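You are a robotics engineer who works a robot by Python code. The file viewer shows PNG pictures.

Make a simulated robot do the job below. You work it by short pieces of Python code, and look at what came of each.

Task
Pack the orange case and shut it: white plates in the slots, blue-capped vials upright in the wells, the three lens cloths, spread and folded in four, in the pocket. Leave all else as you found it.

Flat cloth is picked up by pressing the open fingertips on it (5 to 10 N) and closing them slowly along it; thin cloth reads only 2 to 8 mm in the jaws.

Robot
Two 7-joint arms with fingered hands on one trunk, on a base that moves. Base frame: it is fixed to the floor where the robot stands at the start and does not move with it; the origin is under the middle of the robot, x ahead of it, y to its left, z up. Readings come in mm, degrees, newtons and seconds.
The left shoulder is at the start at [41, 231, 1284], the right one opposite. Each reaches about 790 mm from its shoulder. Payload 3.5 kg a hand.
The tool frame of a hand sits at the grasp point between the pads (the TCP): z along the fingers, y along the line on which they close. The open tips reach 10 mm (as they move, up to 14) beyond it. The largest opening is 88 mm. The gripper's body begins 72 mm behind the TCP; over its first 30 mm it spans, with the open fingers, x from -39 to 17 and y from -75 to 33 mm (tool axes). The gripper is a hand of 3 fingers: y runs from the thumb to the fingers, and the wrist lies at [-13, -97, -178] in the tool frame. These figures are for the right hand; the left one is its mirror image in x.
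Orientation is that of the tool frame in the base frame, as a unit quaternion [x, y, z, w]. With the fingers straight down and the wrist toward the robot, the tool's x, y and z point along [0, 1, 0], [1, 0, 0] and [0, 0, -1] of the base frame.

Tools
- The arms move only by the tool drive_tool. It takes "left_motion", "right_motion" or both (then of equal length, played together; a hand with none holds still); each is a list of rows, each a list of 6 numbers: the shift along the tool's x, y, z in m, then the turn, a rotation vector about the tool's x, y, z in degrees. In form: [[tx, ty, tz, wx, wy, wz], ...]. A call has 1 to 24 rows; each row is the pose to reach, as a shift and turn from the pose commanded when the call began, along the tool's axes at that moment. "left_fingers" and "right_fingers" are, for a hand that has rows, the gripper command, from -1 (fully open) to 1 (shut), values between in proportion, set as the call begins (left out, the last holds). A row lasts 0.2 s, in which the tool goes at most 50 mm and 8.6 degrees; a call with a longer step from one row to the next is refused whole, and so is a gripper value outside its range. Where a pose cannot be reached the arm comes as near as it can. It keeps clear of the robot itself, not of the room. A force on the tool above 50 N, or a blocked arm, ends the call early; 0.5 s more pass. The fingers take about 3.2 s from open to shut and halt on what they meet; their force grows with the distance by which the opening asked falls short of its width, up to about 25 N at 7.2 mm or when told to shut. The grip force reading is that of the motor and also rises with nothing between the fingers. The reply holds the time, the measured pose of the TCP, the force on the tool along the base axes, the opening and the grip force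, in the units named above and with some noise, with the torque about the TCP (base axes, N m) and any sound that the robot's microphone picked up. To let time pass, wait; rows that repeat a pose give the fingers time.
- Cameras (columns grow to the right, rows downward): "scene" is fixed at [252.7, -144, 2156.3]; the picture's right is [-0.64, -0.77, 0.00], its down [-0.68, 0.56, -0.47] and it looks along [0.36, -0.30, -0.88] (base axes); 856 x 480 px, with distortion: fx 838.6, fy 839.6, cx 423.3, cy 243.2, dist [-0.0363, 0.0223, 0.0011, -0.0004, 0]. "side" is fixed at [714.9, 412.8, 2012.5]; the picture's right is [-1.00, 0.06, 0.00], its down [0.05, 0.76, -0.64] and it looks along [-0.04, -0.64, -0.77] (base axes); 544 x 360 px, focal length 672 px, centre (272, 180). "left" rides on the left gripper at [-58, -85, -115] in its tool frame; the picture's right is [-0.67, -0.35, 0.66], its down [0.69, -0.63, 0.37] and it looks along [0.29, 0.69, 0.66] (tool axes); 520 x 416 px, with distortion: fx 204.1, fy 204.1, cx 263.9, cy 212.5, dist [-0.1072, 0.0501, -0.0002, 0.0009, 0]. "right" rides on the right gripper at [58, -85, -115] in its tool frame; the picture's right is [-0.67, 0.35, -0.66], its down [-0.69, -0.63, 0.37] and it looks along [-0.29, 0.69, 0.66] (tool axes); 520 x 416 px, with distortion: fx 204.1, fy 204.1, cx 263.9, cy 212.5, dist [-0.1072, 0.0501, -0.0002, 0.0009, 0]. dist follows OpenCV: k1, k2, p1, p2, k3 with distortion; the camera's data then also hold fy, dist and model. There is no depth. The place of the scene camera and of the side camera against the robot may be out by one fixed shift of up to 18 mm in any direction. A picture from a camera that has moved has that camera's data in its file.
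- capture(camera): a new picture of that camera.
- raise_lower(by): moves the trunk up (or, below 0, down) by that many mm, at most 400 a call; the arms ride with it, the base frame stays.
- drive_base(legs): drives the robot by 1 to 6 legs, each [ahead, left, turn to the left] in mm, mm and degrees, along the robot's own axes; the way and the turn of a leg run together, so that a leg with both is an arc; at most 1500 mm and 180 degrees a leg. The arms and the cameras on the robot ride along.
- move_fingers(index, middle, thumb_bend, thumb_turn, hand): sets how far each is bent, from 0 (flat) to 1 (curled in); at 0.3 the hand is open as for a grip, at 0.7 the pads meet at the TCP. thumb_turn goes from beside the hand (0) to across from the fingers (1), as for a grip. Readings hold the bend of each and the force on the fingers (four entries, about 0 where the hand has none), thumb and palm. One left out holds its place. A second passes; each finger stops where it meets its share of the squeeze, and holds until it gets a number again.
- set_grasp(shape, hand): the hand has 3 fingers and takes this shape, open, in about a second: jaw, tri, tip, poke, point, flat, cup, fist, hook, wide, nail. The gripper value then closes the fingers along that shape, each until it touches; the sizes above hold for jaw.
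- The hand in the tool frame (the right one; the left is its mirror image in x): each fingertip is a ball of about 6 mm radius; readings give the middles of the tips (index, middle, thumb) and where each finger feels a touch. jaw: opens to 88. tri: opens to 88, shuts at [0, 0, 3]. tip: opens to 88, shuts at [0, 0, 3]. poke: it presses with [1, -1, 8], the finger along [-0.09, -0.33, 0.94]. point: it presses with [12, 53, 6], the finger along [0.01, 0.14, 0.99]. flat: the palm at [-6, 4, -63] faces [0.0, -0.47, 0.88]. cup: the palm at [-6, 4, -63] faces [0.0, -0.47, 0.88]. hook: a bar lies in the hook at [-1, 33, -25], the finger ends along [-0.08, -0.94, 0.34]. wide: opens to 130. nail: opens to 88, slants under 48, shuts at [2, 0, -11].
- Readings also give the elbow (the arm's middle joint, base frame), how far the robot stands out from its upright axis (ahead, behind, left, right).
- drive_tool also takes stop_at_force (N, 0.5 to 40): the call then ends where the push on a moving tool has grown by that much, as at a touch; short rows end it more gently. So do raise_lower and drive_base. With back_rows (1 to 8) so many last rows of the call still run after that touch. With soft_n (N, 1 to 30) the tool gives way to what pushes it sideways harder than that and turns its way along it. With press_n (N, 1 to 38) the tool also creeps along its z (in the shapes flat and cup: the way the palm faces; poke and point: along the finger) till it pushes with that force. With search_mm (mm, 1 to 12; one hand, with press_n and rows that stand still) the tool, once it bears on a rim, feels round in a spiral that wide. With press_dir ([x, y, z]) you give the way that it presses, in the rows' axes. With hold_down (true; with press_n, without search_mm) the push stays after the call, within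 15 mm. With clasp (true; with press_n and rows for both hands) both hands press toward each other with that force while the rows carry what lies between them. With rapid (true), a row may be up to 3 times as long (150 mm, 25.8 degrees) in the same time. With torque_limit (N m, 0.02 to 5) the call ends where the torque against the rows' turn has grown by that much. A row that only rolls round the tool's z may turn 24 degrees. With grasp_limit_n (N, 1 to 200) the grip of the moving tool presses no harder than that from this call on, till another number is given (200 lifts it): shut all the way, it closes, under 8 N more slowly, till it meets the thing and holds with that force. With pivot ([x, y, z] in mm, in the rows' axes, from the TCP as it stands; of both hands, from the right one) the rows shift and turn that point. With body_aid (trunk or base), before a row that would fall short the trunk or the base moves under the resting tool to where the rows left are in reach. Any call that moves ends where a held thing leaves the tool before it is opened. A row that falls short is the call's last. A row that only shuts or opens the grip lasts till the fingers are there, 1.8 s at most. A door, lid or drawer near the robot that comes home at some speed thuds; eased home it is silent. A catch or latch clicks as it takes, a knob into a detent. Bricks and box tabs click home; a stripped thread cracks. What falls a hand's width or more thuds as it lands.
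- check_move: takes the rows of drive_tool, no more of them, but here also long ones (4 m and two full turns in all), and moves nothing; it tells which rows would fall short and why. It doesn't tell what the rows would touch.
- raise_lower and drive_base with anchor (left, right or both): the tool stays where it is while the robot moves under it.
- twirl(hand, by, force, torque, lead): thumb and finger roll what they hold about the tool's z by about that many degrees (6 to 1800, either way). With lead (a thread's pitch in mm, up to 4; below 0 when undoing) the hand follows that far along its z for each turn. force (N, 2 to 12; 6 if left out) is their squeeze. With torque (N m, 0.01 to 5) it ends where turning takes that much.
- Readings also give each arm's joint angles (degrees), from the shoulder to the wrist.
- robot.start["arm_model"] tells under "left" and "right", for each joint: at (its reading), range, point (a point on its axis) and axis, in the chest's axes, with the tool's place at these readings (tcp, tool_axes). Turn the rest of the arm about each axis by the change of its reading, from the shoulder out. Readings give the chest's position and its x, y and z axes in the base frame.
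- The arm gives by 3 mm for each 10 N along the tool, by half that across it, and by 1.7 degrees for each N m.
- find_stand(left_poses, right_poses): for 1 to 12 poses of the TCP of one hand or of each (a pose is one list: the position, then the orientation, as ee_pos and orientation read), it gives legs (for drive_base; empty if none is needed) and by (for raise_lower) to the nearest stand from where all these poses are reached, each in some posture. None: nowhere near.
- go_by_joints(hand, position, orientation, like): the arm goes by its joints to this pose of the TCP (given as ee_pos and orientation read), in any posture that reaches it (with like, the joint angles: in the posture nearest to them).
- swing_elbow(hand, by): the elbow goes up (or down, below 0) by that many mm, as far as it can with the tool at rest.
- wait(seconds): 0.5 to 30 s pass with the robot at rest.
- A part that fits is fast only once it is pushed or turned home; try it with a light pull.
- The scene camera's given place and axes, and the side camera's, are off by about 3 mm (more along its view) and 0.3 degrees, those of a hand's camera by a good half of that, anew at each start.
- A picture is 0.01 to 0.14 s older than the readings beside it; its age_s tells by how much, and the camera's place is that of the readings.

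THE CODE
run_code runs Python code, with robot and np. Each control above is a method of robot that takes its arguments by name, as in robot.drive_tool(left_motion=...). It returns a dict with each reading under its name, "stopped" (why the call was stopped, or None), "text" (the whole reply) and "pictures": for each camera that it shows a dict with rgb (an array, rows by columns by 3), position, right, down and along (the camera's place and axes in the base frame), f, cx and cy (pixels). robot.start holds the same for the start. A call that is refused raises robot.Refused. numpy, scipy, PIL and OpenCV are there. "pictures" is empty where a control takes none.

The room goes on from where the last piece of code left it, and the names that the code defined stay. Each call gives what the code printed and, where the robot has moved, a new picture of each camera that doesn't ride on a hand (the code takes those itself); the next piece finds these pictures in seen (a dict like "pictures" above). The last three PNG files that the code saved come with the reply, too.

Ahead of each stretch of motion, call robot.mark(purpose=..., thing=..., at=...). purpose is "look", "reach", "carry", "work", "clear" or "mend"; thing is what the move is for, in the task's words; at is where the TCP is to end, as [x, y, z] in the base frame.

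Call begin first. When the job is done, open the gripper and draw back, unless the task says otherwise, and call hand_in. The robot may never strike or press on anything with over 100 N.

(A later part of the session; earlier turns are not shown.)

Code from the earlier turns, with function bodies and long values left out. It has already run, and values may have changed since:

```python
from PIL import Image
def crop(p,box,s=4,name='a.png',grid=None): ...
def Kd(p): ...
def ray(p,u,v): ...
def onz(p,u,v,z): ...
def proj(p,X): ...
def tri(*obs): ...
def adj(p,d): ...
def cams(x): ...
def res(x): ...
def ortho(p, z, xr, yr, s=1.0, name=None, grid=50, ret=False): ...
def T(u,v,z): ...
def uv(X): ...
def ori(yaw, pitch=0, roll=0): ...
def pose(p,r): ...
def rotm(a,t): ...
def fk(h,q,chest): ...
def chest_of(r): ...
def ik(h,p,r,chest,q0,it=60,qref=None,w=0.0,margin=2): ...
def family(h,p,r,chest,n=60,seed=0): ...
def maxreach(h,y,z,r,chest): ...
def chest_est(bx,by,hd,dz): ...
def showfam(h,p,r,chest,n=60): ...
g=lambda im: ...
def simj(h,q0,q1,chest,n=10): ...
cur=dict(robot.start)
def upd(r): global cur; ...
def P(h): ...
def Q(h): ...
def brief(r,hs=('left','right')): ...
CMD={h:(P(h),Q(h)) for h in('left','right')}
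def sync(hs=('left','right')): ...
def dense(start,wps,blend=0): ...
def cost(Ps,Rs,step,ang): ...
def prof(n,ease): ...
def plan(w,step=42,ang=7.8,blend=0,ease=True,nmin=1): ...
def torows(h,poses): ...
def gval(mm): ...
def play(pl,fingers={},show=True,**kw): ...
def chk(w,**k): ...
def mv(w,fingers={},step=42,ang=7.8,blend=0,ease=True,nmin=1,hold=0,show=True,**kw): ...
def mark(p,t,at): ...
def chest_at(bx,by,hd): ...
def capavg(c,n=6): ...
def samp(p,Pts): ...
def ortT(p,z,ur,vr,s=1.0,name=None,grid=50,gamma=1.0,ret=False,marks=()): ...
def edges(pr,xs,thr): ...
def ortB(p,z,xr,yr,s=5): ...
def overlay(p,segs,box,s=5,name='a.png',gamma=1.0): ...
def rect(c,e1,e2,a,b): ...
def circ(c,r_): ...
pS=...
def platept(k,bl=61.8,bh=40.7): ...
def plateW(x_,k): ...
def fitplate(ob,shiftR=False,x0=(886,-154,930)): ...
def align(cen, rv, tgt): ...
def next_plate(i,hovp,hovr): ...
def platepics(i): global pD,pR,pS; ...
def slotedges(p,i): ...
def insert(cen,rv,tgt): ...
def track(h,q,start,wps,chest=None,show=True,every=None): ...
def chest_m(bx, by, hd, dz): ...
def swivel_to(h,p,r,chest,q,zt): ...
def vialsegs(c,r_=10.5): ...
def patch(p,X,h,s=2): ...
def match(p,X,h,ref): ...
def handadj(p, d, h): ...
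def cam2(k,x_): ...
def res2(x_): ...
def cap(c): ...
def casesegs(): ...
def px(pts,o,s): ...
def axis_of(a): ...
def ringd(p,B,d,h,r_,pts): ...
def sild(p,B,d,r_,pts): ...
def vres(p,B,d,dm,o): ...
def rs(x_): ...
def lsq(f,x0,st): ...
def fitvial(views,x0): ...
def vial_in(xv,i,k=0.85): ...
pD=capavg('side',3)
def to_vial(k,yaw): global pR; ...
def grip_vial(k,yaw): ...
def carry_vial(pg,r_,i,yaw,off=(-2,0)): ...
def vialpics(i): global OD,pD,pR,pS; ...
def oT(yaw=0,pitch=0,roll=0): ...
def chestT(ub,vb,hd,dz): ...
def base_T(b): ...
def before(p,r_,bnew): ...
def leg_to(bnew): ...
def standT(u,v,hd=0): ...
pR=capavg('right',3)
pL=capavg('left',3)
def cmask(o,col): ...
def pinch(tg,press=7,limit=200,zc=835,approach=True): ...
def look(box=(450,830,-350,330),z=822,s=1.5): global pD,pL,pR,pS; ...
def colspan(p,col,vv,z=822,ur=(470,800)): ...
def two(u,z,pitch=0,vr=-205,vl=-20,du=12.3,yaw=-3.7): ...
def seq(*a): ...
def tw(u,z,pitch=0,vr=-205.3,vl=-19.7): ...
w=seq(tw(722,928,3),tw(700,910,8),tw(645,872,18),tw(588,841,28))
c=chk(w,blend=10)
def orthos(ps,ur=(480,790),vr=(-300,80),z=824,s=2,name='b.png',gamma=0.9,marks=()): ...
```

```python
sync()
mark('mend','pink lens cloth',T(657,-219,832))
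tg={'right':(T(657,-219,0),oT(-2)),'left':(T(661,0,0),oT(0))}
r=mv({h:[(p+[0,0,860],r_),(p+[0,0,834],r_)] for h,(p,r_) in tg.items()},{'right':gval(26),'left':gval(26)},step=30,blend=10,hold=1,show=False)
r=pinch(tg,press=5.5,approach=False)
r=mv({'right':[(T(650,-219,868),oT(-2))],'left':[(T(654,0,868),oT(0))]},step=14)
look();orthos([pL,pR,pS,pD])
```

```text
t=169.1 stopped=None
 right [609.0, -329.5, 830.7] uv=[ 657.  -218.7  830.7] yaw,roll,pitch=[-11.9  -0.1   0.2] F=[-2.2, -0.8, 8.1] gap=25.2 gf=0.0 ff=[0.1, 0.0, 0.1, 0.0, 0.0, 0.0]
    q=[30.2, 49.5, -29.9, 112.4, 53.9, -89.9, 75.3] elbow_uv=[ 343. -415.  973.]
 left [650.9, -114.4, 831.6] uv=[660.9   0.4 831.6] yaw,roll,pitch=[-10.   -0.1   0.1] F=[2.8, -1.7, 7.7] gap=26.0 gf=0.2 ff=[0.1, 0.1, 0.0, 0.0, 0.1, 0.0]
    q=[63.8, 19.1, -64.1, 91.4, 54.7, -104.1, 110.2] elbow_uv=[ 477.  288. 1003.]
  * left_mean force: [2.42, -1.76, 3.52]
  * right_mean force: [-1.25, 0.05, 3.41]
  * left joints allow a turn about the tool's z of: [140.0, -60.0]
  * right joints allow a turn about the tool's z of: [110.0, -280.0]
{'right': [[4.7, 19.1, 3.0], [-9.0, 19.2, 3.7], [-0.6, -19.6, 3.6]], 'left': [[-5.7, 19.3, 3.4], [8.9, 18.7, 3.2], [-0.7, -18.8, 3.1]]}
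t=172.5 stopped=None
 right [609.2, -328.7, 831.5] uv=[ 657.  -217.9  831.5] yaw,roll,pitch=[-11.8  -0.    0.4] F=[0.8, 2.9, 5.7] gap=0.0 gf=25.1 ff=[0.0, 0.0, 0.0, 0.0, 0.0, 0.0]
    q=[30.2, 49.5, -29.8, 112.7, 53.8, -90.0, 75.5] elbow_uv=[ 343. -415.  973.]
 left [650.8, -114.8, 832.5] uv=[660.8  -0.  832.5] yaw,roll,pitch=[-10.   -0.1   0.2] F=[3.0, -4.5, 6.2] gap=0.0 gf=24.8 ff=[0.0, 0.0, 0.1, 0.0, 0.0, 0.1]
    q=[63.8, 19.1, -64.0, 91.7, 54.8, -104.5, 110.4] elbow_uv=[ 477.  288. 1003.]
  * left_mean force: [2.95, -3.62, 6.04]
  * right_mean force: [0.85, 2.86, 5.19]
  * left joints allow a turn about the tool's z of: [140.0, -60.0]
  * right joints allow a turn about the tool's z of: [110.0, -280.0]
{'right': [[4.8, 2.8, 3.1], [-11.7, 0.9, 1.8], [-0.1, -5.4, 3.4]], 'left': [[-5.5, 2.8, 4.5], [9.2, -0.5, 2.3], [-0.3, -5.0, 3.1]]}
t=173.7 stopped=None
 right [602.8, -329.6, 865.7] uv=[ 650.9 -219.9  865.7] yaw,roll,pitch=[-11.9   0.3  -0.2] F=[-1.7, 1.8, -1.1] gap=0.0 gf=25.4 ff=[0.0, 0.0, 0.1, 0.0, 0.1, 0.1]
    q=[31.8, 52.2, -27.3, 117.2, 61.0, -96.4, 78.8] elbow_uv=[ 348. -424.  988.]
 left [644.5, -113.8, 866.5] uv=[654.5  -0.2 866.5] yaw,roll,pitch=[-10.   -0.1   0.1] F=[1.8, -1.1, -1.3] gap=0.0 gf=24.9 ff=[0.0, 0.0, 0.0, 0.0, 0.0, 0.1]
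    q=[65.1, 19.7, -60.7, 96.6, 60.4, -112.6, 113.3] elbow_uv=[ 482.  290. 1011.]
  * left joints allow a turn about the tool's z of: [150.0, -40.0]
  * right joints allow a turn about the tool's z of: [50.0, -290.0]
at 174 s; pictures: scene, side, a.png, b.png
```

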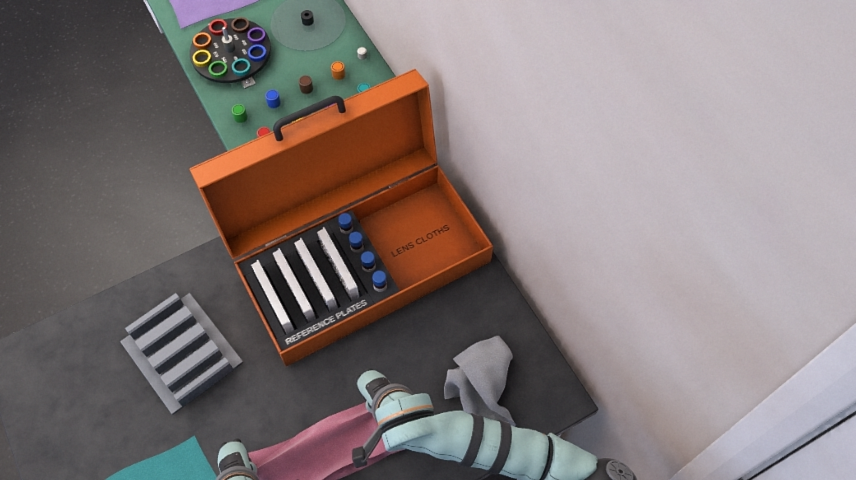

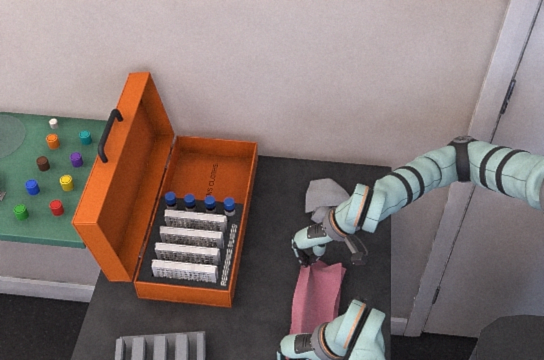

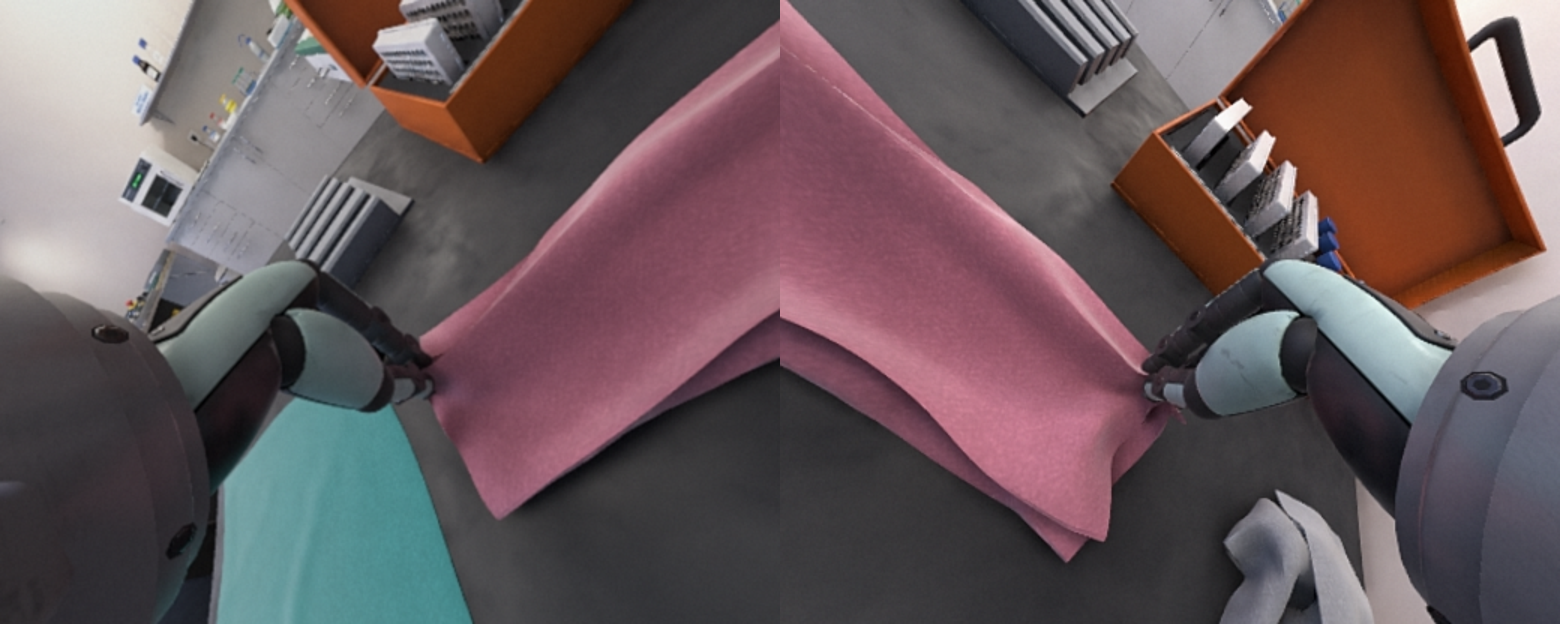

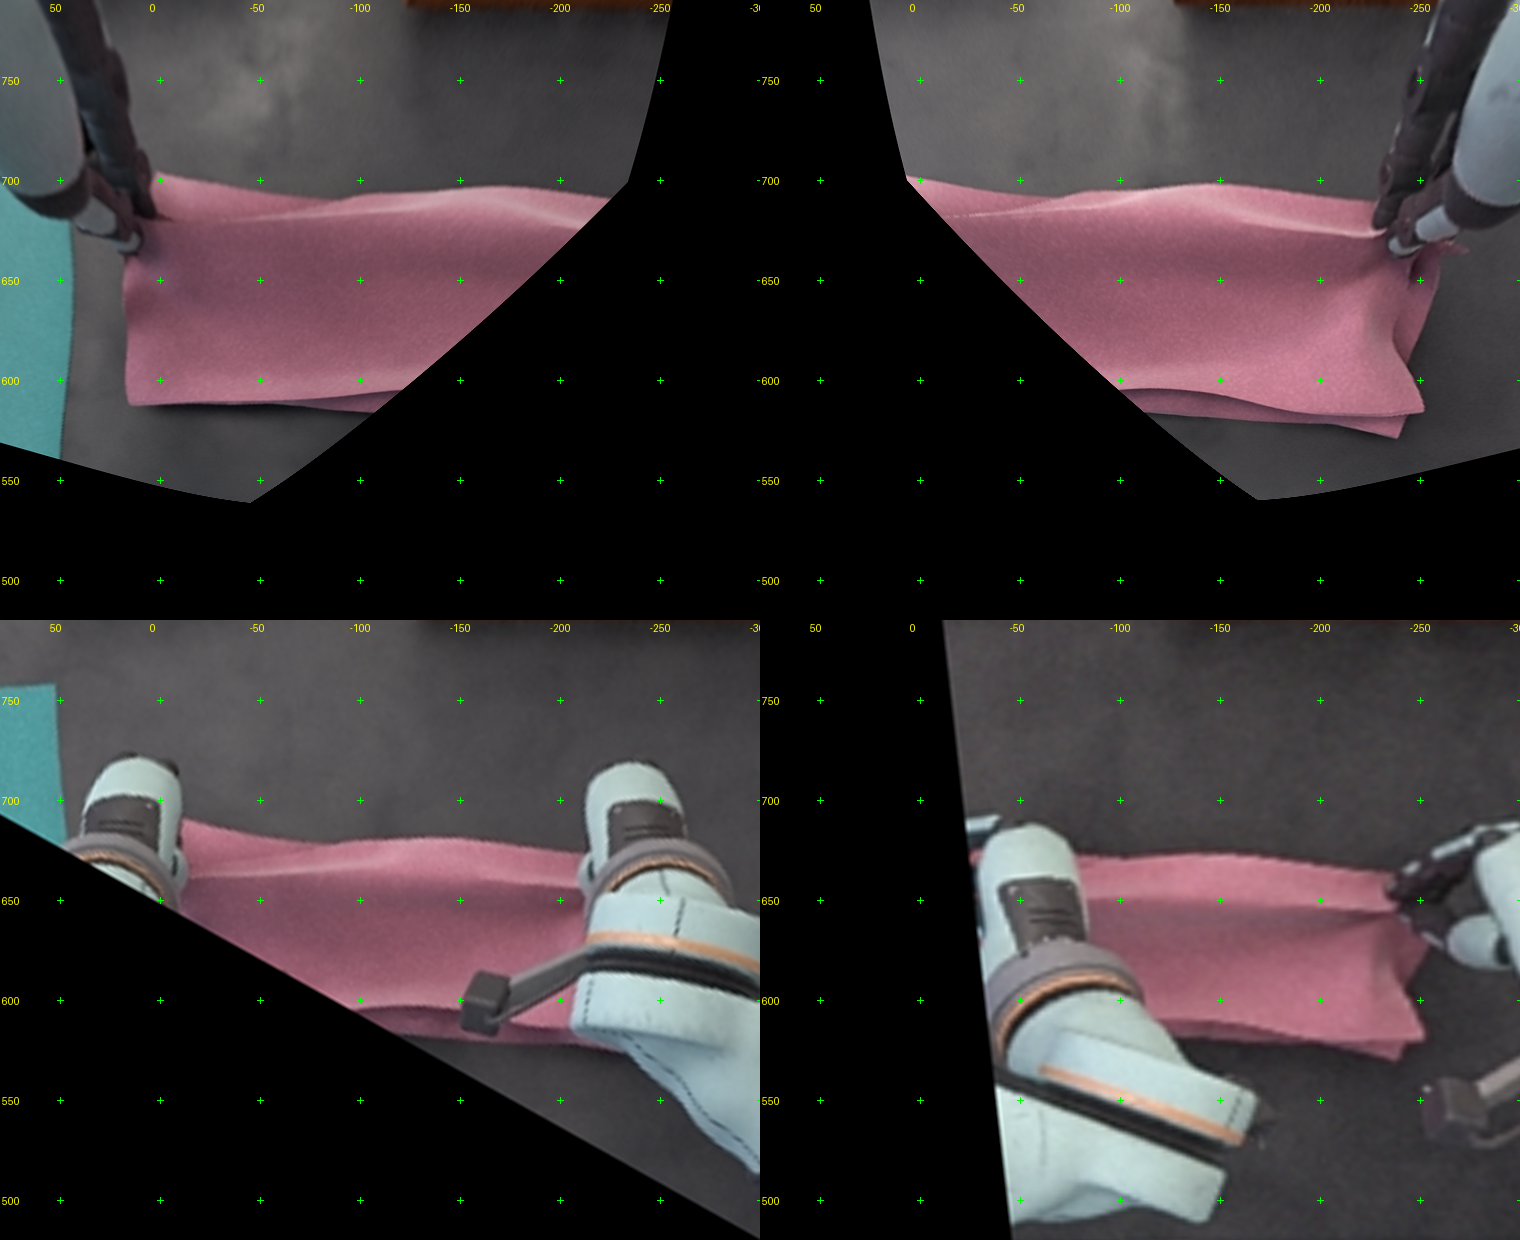

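```python
def hh(ur,zr,ul,zl,vr=-220.5,vl=0.5): return {'right':(T(ur,vr,zr),oT(-1)),'left':(T(ul,vl,zl),oT(0))}
mark('mend','pink lens cloth',T(715,-220,832))
r=mv(seq(hh(635,925,635,915),hh(600,950,600,935)),step=25,blend=15,hold=1,show=False)
look();Image.open('a.png').save('c.png')
r=mv(seq(hh(604,926,606,906),hh(640,896,642,882),hh(715,835,715,835)),step=18,blend=10)
look();orthos([pL,pR,pS,pD])
```

```text
t=178.3 stopped=None
 right [666.6, -341.5, 833.7] uv=[ 715.8 -220.6  833.7] yaw,roll,pitch=[-11.3   0.2  -0.3] F=[-0.7, 3.2, 1.8] gap=0.0 gf=25.0 ff=[0.1, 0.0, 0.0, 0.1, 0.0, 0.1]
    q=[38.5, 45.9, -30.6, 98.8, 55.9, -85.5, 67.4] elbow_uv=[ 382. -393.  981.]
 left [703.7, -124.3, 834.0] uv=[714.6  -0.2 834. ] yaw,roll,pitch=[-9.9 -0.  -0.2] F=[1.6, -1.8, 1.5] gap=0.0 gf=25.0 ff=[0.0, 0.1, 0.0, 0.1, 0.0, 0.0]
    q=[67.6, 16.7, -61.7, 78.5, 53.5, -94.7, 100.0] elbow_uv=[ 487.  271. 1018.]
  * left joints allow a turn about the tool's z of: [110.0, -60.0]
  * right joints allow a turn about the tool's z of: [120.0, -130.0]
at 178 s; pictures: scene, side, c.png, a.png, b.png
```

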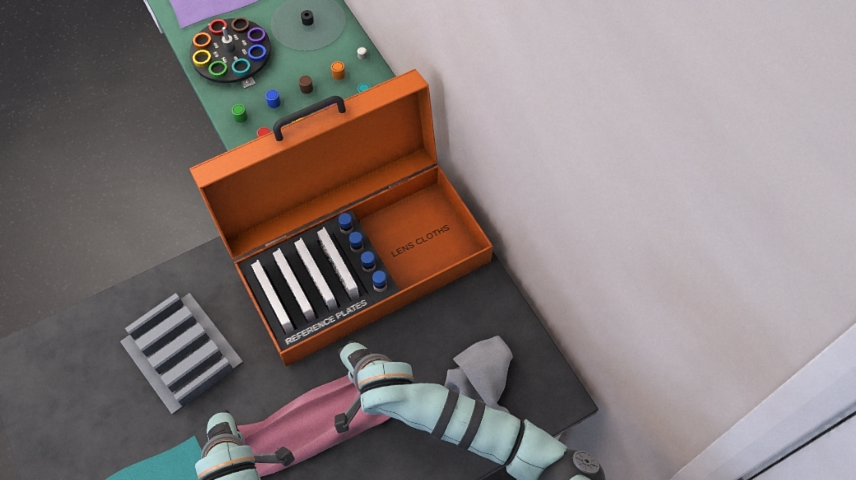

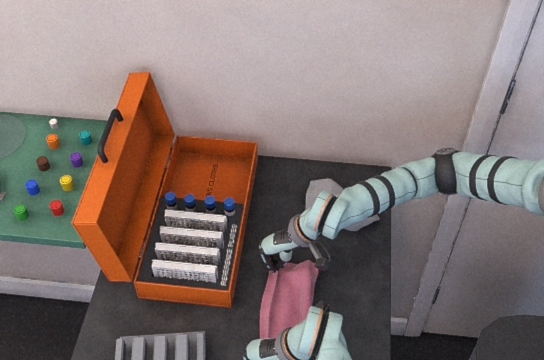

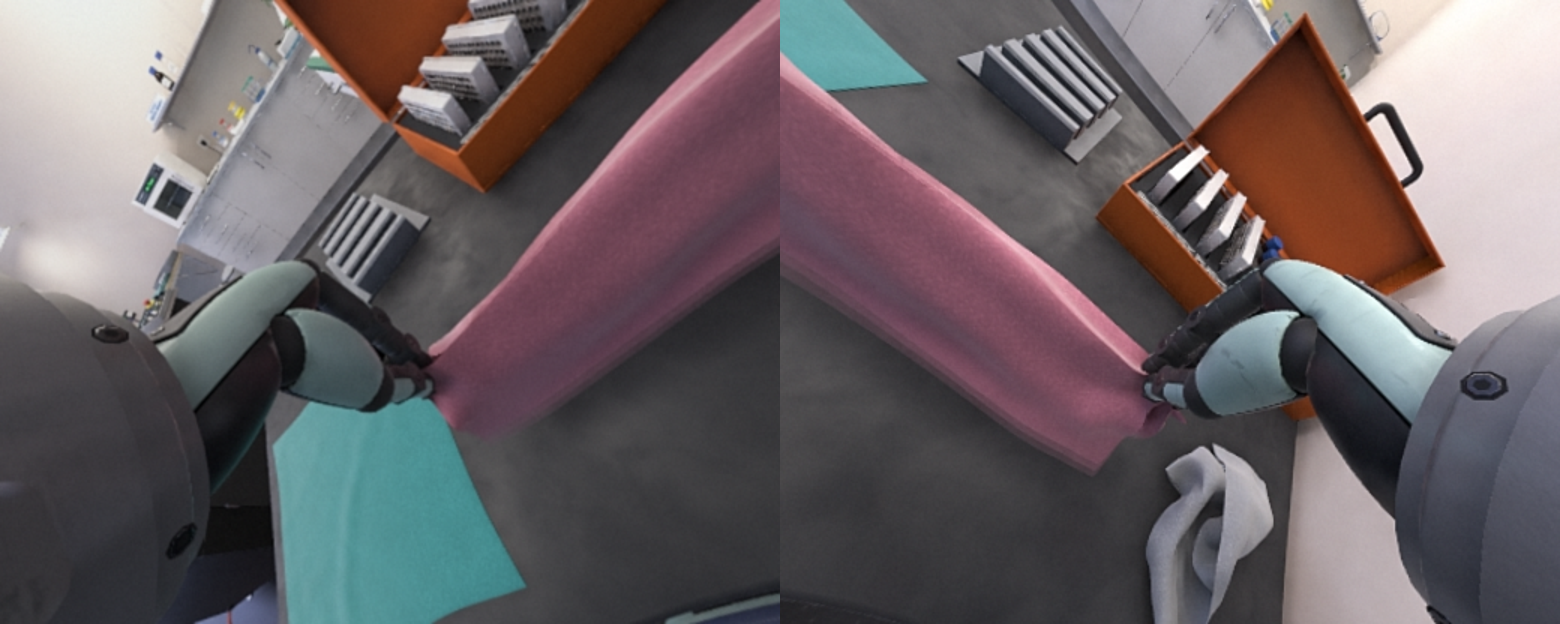

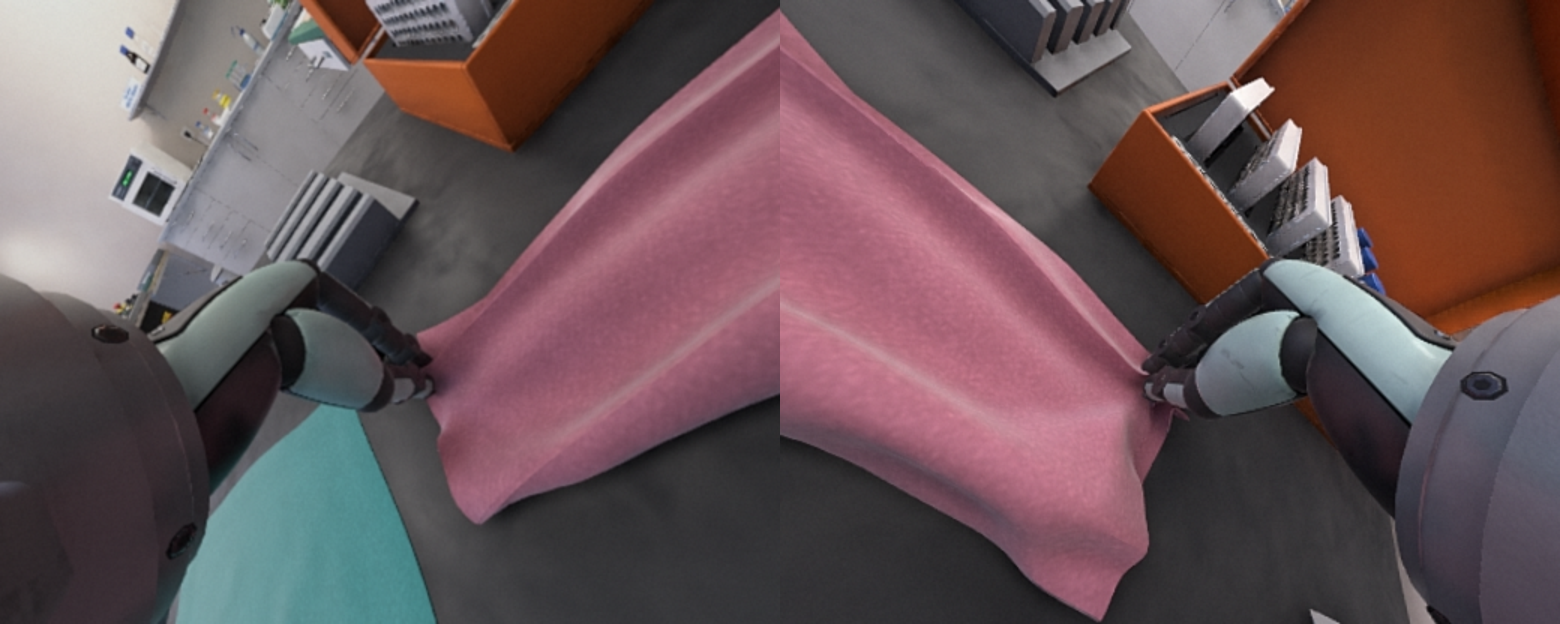

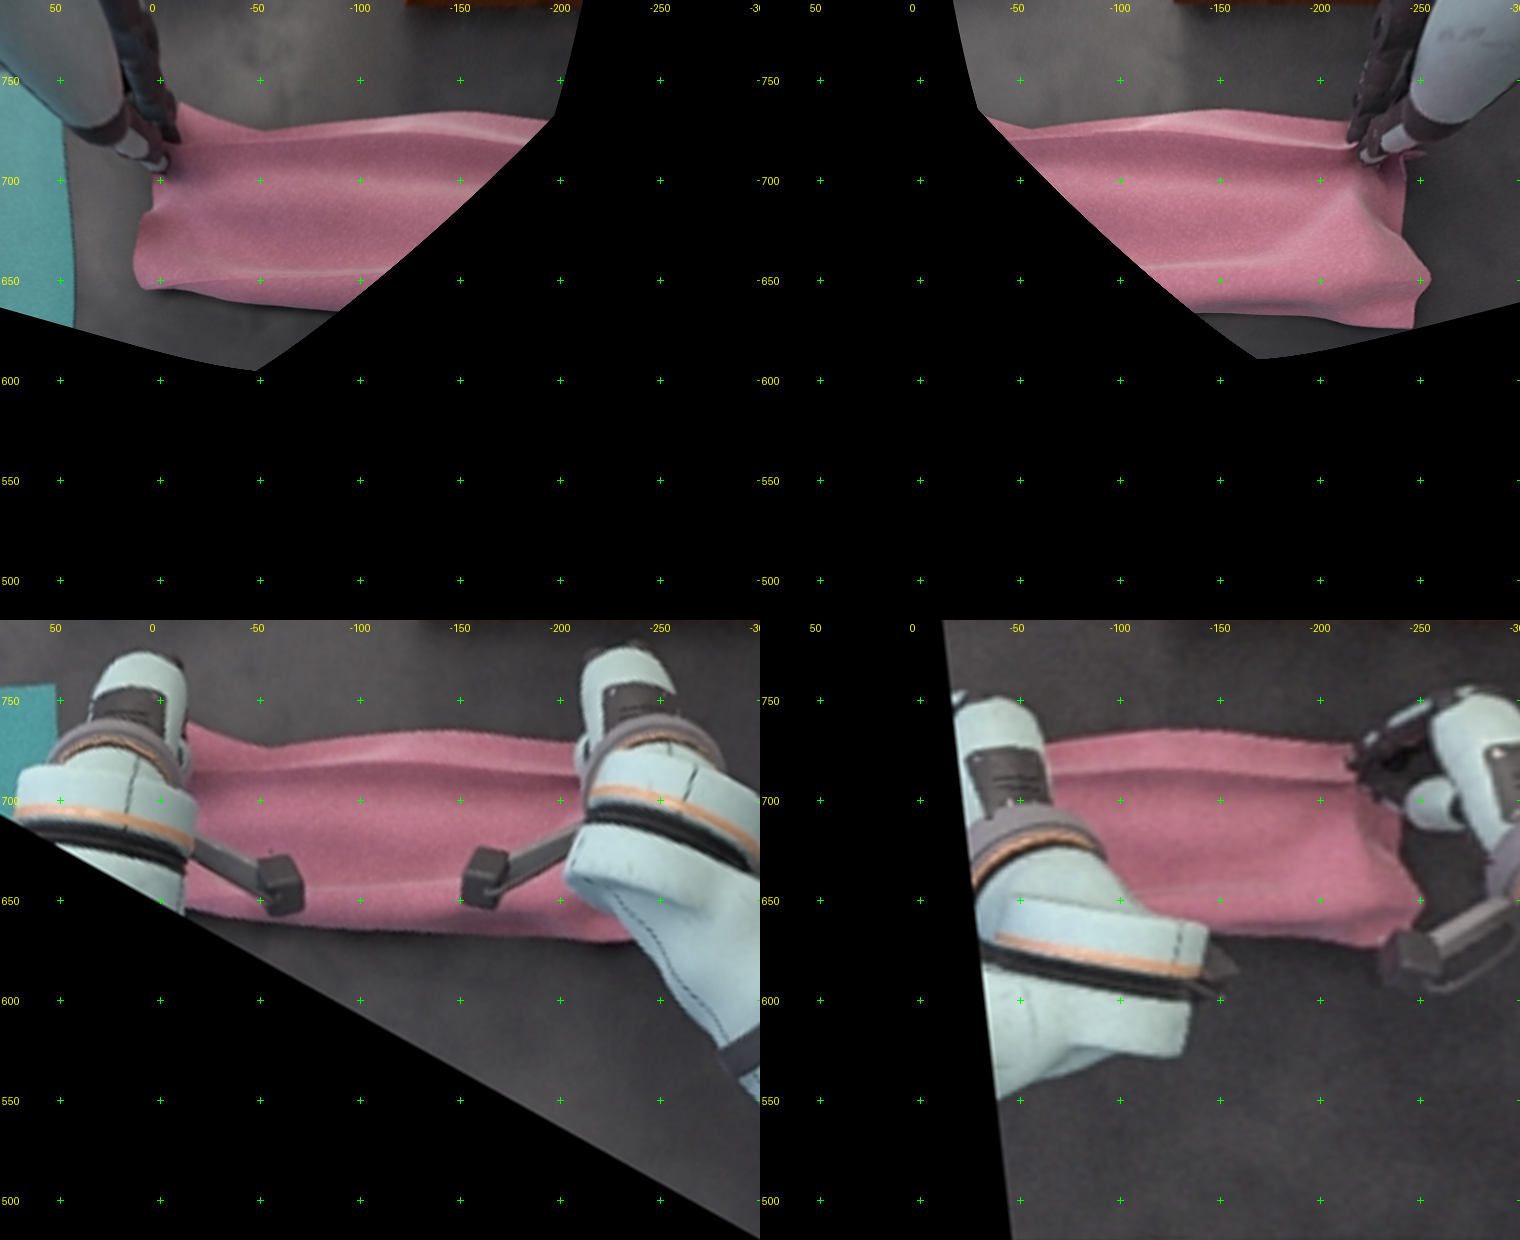

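```python
def unpinch(hs,op=28,press=4):
    play({h:[CMD[h]]*3 for h in hs},press_n=press,show=False)
    return play({h:[CMD[h]]*6 for h in hs},{h:gval(op) for h in hs},press_n=press)
unpinch(['right','left'])
mark('clear','pink lens cloth',T(660,-260,950))
r=mv({'right':[(P('right')+[0,0,40],oT(-1)),(T(665,-255,950),oT(0))],'left':[(P('left')+[0,0,40],oT(0)),(T(665,35,950),oT(0))]},step=35,blend=15)
look();orthos([pL,pR,pS,pD],ur=(560,790))
```

```text
t=181.7 stopped=None
 right [665.3, -342.0, 831.2] uv=[ 714.6 -221.3  831.2] yaw,roll,pitch=[-11.3   0.   -0.4] F=[-2.0, 2.3, 4.6] gap=27.2 gf=0.1 ff=[0.0, 0.0, 0.1, 0.0, 0.0, 0.0]
    q=[38.4, 45.8, -30.7, 98.5, 55.7, -85.2, 67.1] elbow_uv=[ 381. -393.  980.]
 left [704.3, -122.9, 829.7] uv=[714.9   1.3 829.7] yaw,roll,pitch=[-9.9  0.1  0.1] F=[2.6, -1.5, 4.4] gap=19.6 gf=1.2 ff=[0.3, 0.0, 0.0, 0.0, 0.1, 0.1]
    q=[67.3, 16.7, -62.0, 78.0, 52.6, -93.8, 99.6] elbow_uv=[ 486.  271. 1016.]
  * left_mean force: [2.65, -0.98, 2.05]
  * left_touch: [[-7.9, 19.6, 9.9], None, None]
  * right_mean force: [-1.57, 2.02, 3.72]
  * left joints allow a turn about the tool's z of: [110.0, -60.0]
  * right joints allow a turn about the tool's z of: [120.0, -130.0]
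t=183.8 stopped=None
 right [611.2, -367.0, 947.3] uv=[ 665.6 -255.3  947.3] yaw,roll,pitch=[-9.8  0.   0.3] F=[-0.4, 1.9, -0.6] gap=29.2 gf=0.1 ff=[0.0, 0.0, 0.0, 0.0, 0.1, 0.0]
    q=[38.0, 61.3, -20.6, 117.1, 77.1, -99.5, 74.9] elbow_uv=[ 360. -449. 1041.]
 left [660.5, -81.7, 947.1] uv=[664.7  34.2 947.1] yaw,roll,pitch=[-9.9  0.2 -0. ] F=[3.1, 0.0, -0.3] gap=28.8 gf=0.1 ff=[0.1, 0.0, 0.0, 0.0, 0.1, 0.1]
    q=[70.2, 26.3, -53.1, 103.6, 75.3, -123.4, 115.5] elbow_uv=[ 498.  316. 1049.]
  * left joints allow a turn about the tool's z of: [170.0, -30.0]
  * right joints allow a turn about the tool's z of: [60.0, -130.0]
at 184 s; pictures: scene, side, a.png, b.png
```

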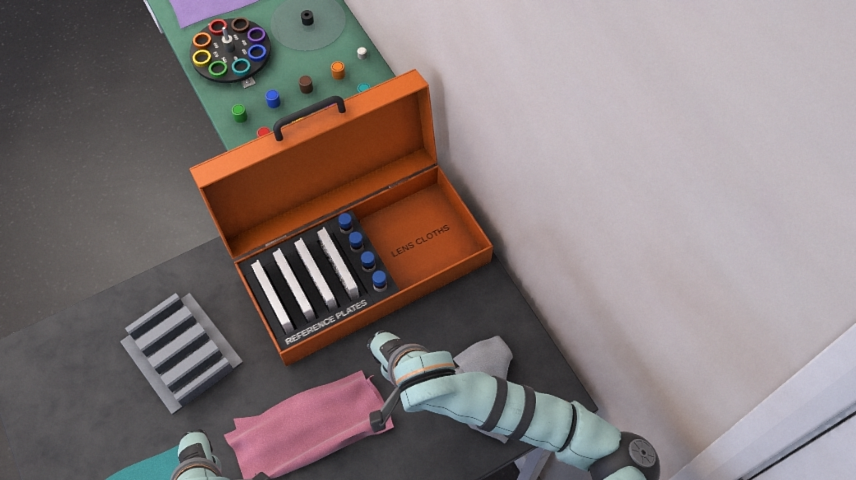

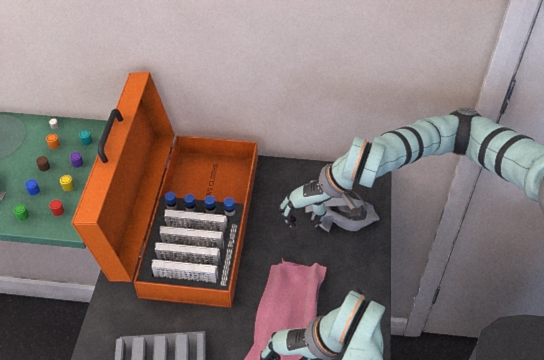

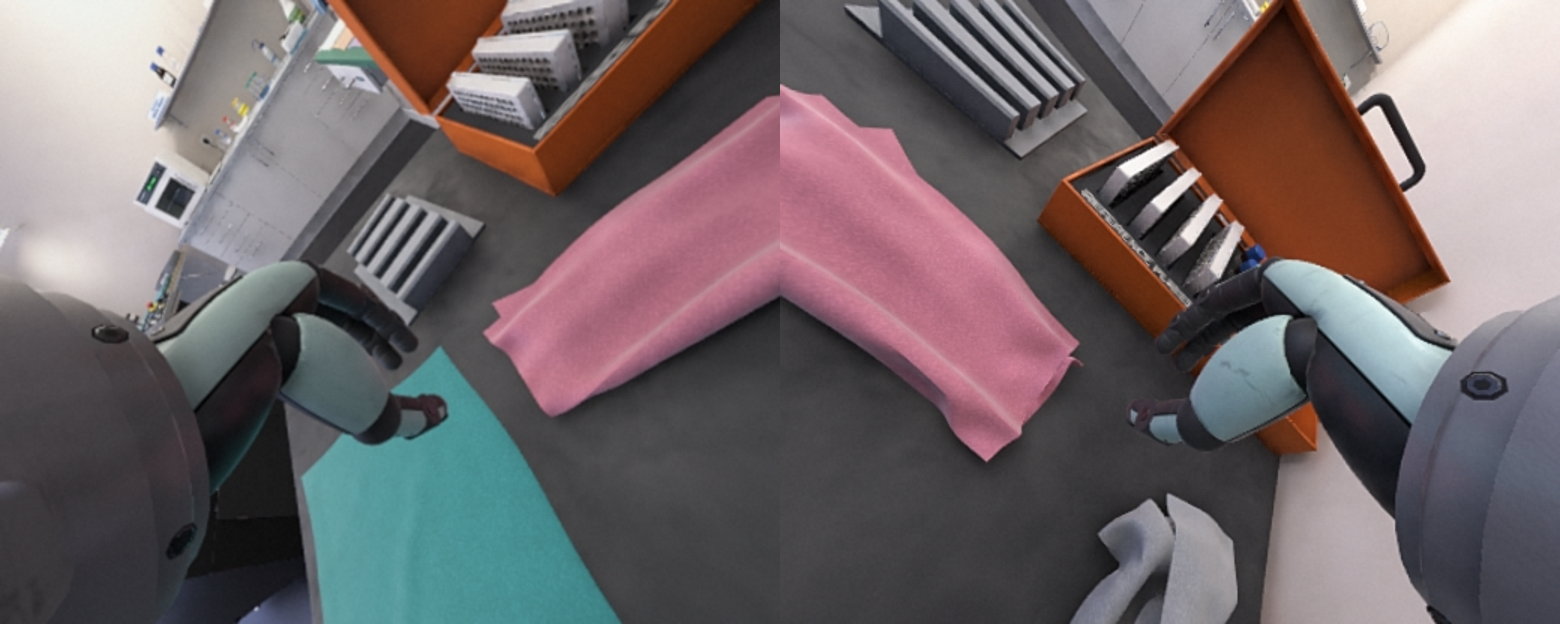

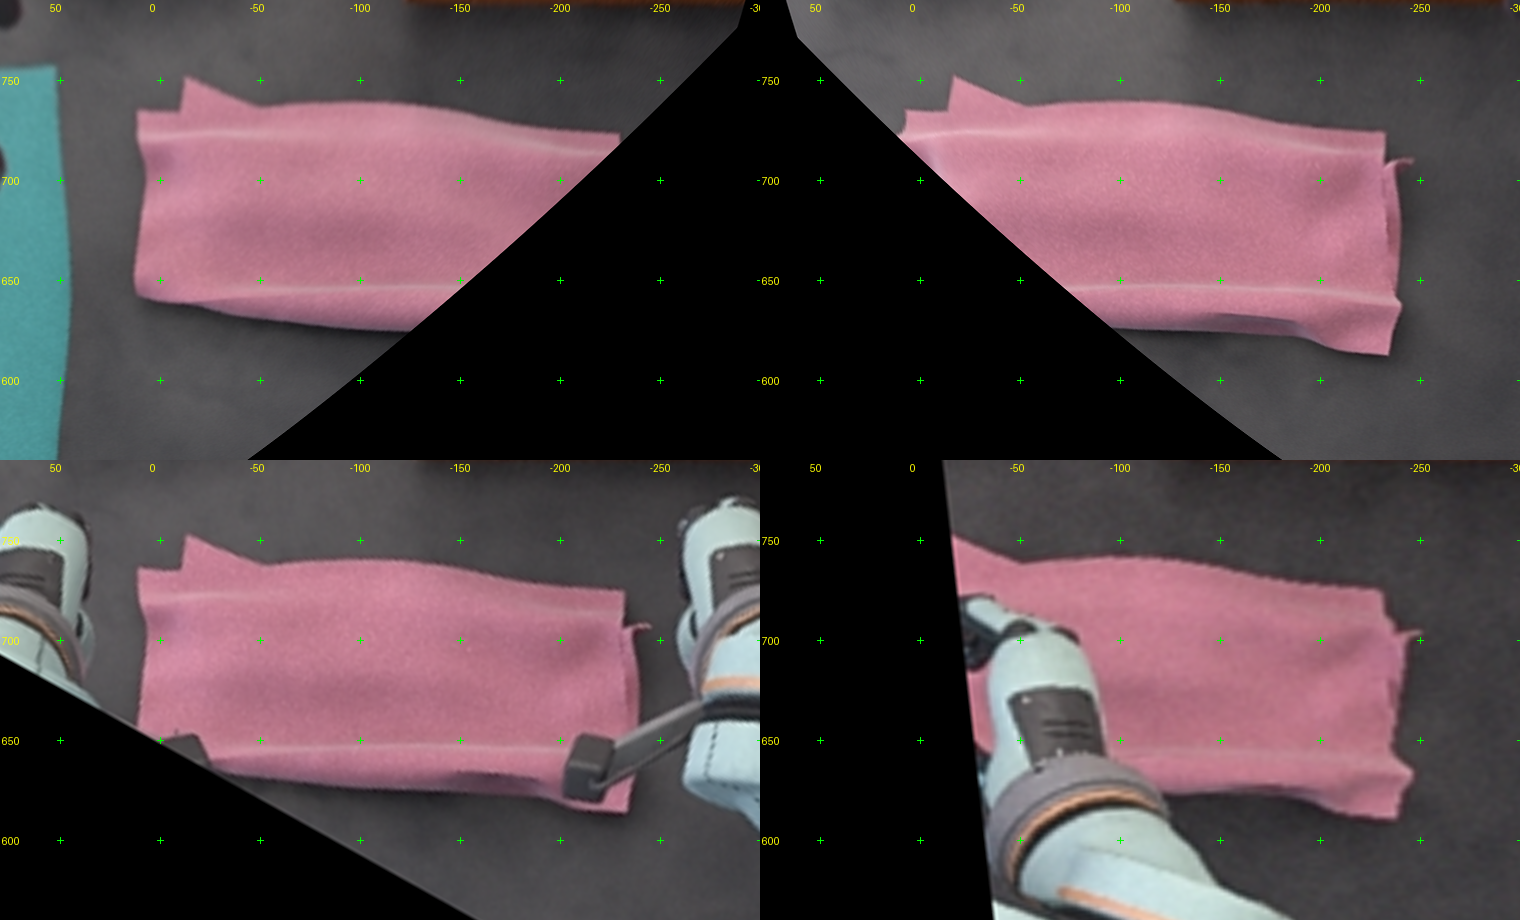

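```python
sync()
def thumb_at(h,u,v,z,r_):
    t=np.array(cur[h+'_fingertips'][2]);return T(u,v,z+6)-r_.apply(t),r_
rr=oT(0,12)
a={'left':thumb_at('left',745.5,-17.5,824,rr),'right':thumb_at('right',719.5,-226.5,824,rr)}
mark('mend','pink lens cloth',a['right'][0])
r=mv({h:[(p+[0,0,30],r_),(p,r_)] for h,(p,r_) in a.items()},step=30,blend=10,hold=1,show=False)
r=play({h:[CMD[h]]*4 for h in a},press_n=4.5,press_dir=[float(c) for c in rr.inv().apply([0,0,-1])])
d={'left':T(-6,11,0),'right':T(-8,-9,0)}
r=play({h:[(CMD[h][0]+d[h]*min(1,k/5),CMD[h][1]) for k in range(1,7)] for h in a},press_n=4.5,press_dir=[float(c) for c in rr.inv().apply([0,0,-1])])
r=mv({'right':[(P('right')+[0,0,30],rr),(T(680,-255,945),oT(0))],'left':[(P('left')+[0,0,30],rr),(T(665,45,950),oT(0))]},step=35,blend=15,show=False)
look();orthos([pL,pR,pS,pD],ur=(560,790))
```

```text
t=186.9 stopped=None
 left [748.7, -149.5, 834.8] uv=[763.3 -17.2 834.8] yaw,roll,pitch=[-9.9 -0.1 11.7] F=[2.3, 1.1, 7.4] gap=27.2 gf=0.0 ff=[0.1, 0.0, 0.0, 0.1, 0.1, 0.1]
    q=[70.6, 12.6, -66.3, 67.7, 38.2, -81.6, 100.2] elbow_uv=[ 490.  245. 1026.]
 right [686.5, -350.1, 833.9] uv=[ 736.9 -225.6  833.9] yaw,roll,pitch=[-9.8 -0.1 11.6] F=[-1.9, 2.2, 5.8] gap=28.0 gf=0.0 ff=[0.0, 0.1, 0.0, 0.0, 0.0, 0.0]
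    q=[34.0, 44.5, -28.9, 99.0, 39.9, -71.1, 62.9] elbow_uv=[ 364. -393.  965.]
  * left_mean force: [2.44, 0.89, 3.57]
  * right_mean force: [-1.44, 2.31, 2.42]
  * left joints allow a turn about the tool's z of: [50.0, -50.0]
  * right joints allow a turn about the tool's z of: [130.0, -270.0]
t=188.5 stopped=None
 left [745.3, -138.1, 836.0] uv=[758.   -6.6 836. ] yaw,roll,pitch=[-9.8 -0.2 11.7] F=[2.0, -1.7, 6.4] gap=27.6 gf=0.1 ff=[0.0, 0.0, 0.0, 0.0, 0.1, 0.0]
    q=[69.2, 15.0, -65.7, 72.1, 38.4, -83.7, 101.0] elbow_uv=[ 490.  259. 1022.]
 right [677.8, -356.6, 834.2] uv=[ 729.4 -233.5  834.2] yaw,roll,pitch=[-9.8  0.  11.6] F=[-1.0, 1.3, 3.0] gap=29.6 gf=0.1 ff=[0.1, 0.1, 0.0, 0.0, 0.1, 0.1]
    q=[32.4, 46.0, -28.1, 100.9, 40.5, -71.0, 63.0] elbow_uv=[ 356. -400.  967.]
  * left joints allow a turn about the tool's z of: [50.0, -60.0]
  * right joints allow a turn about the tool's z of: [140.0, -270.0]
at 190 s; pictures: scene, side, a.png, b.png
```

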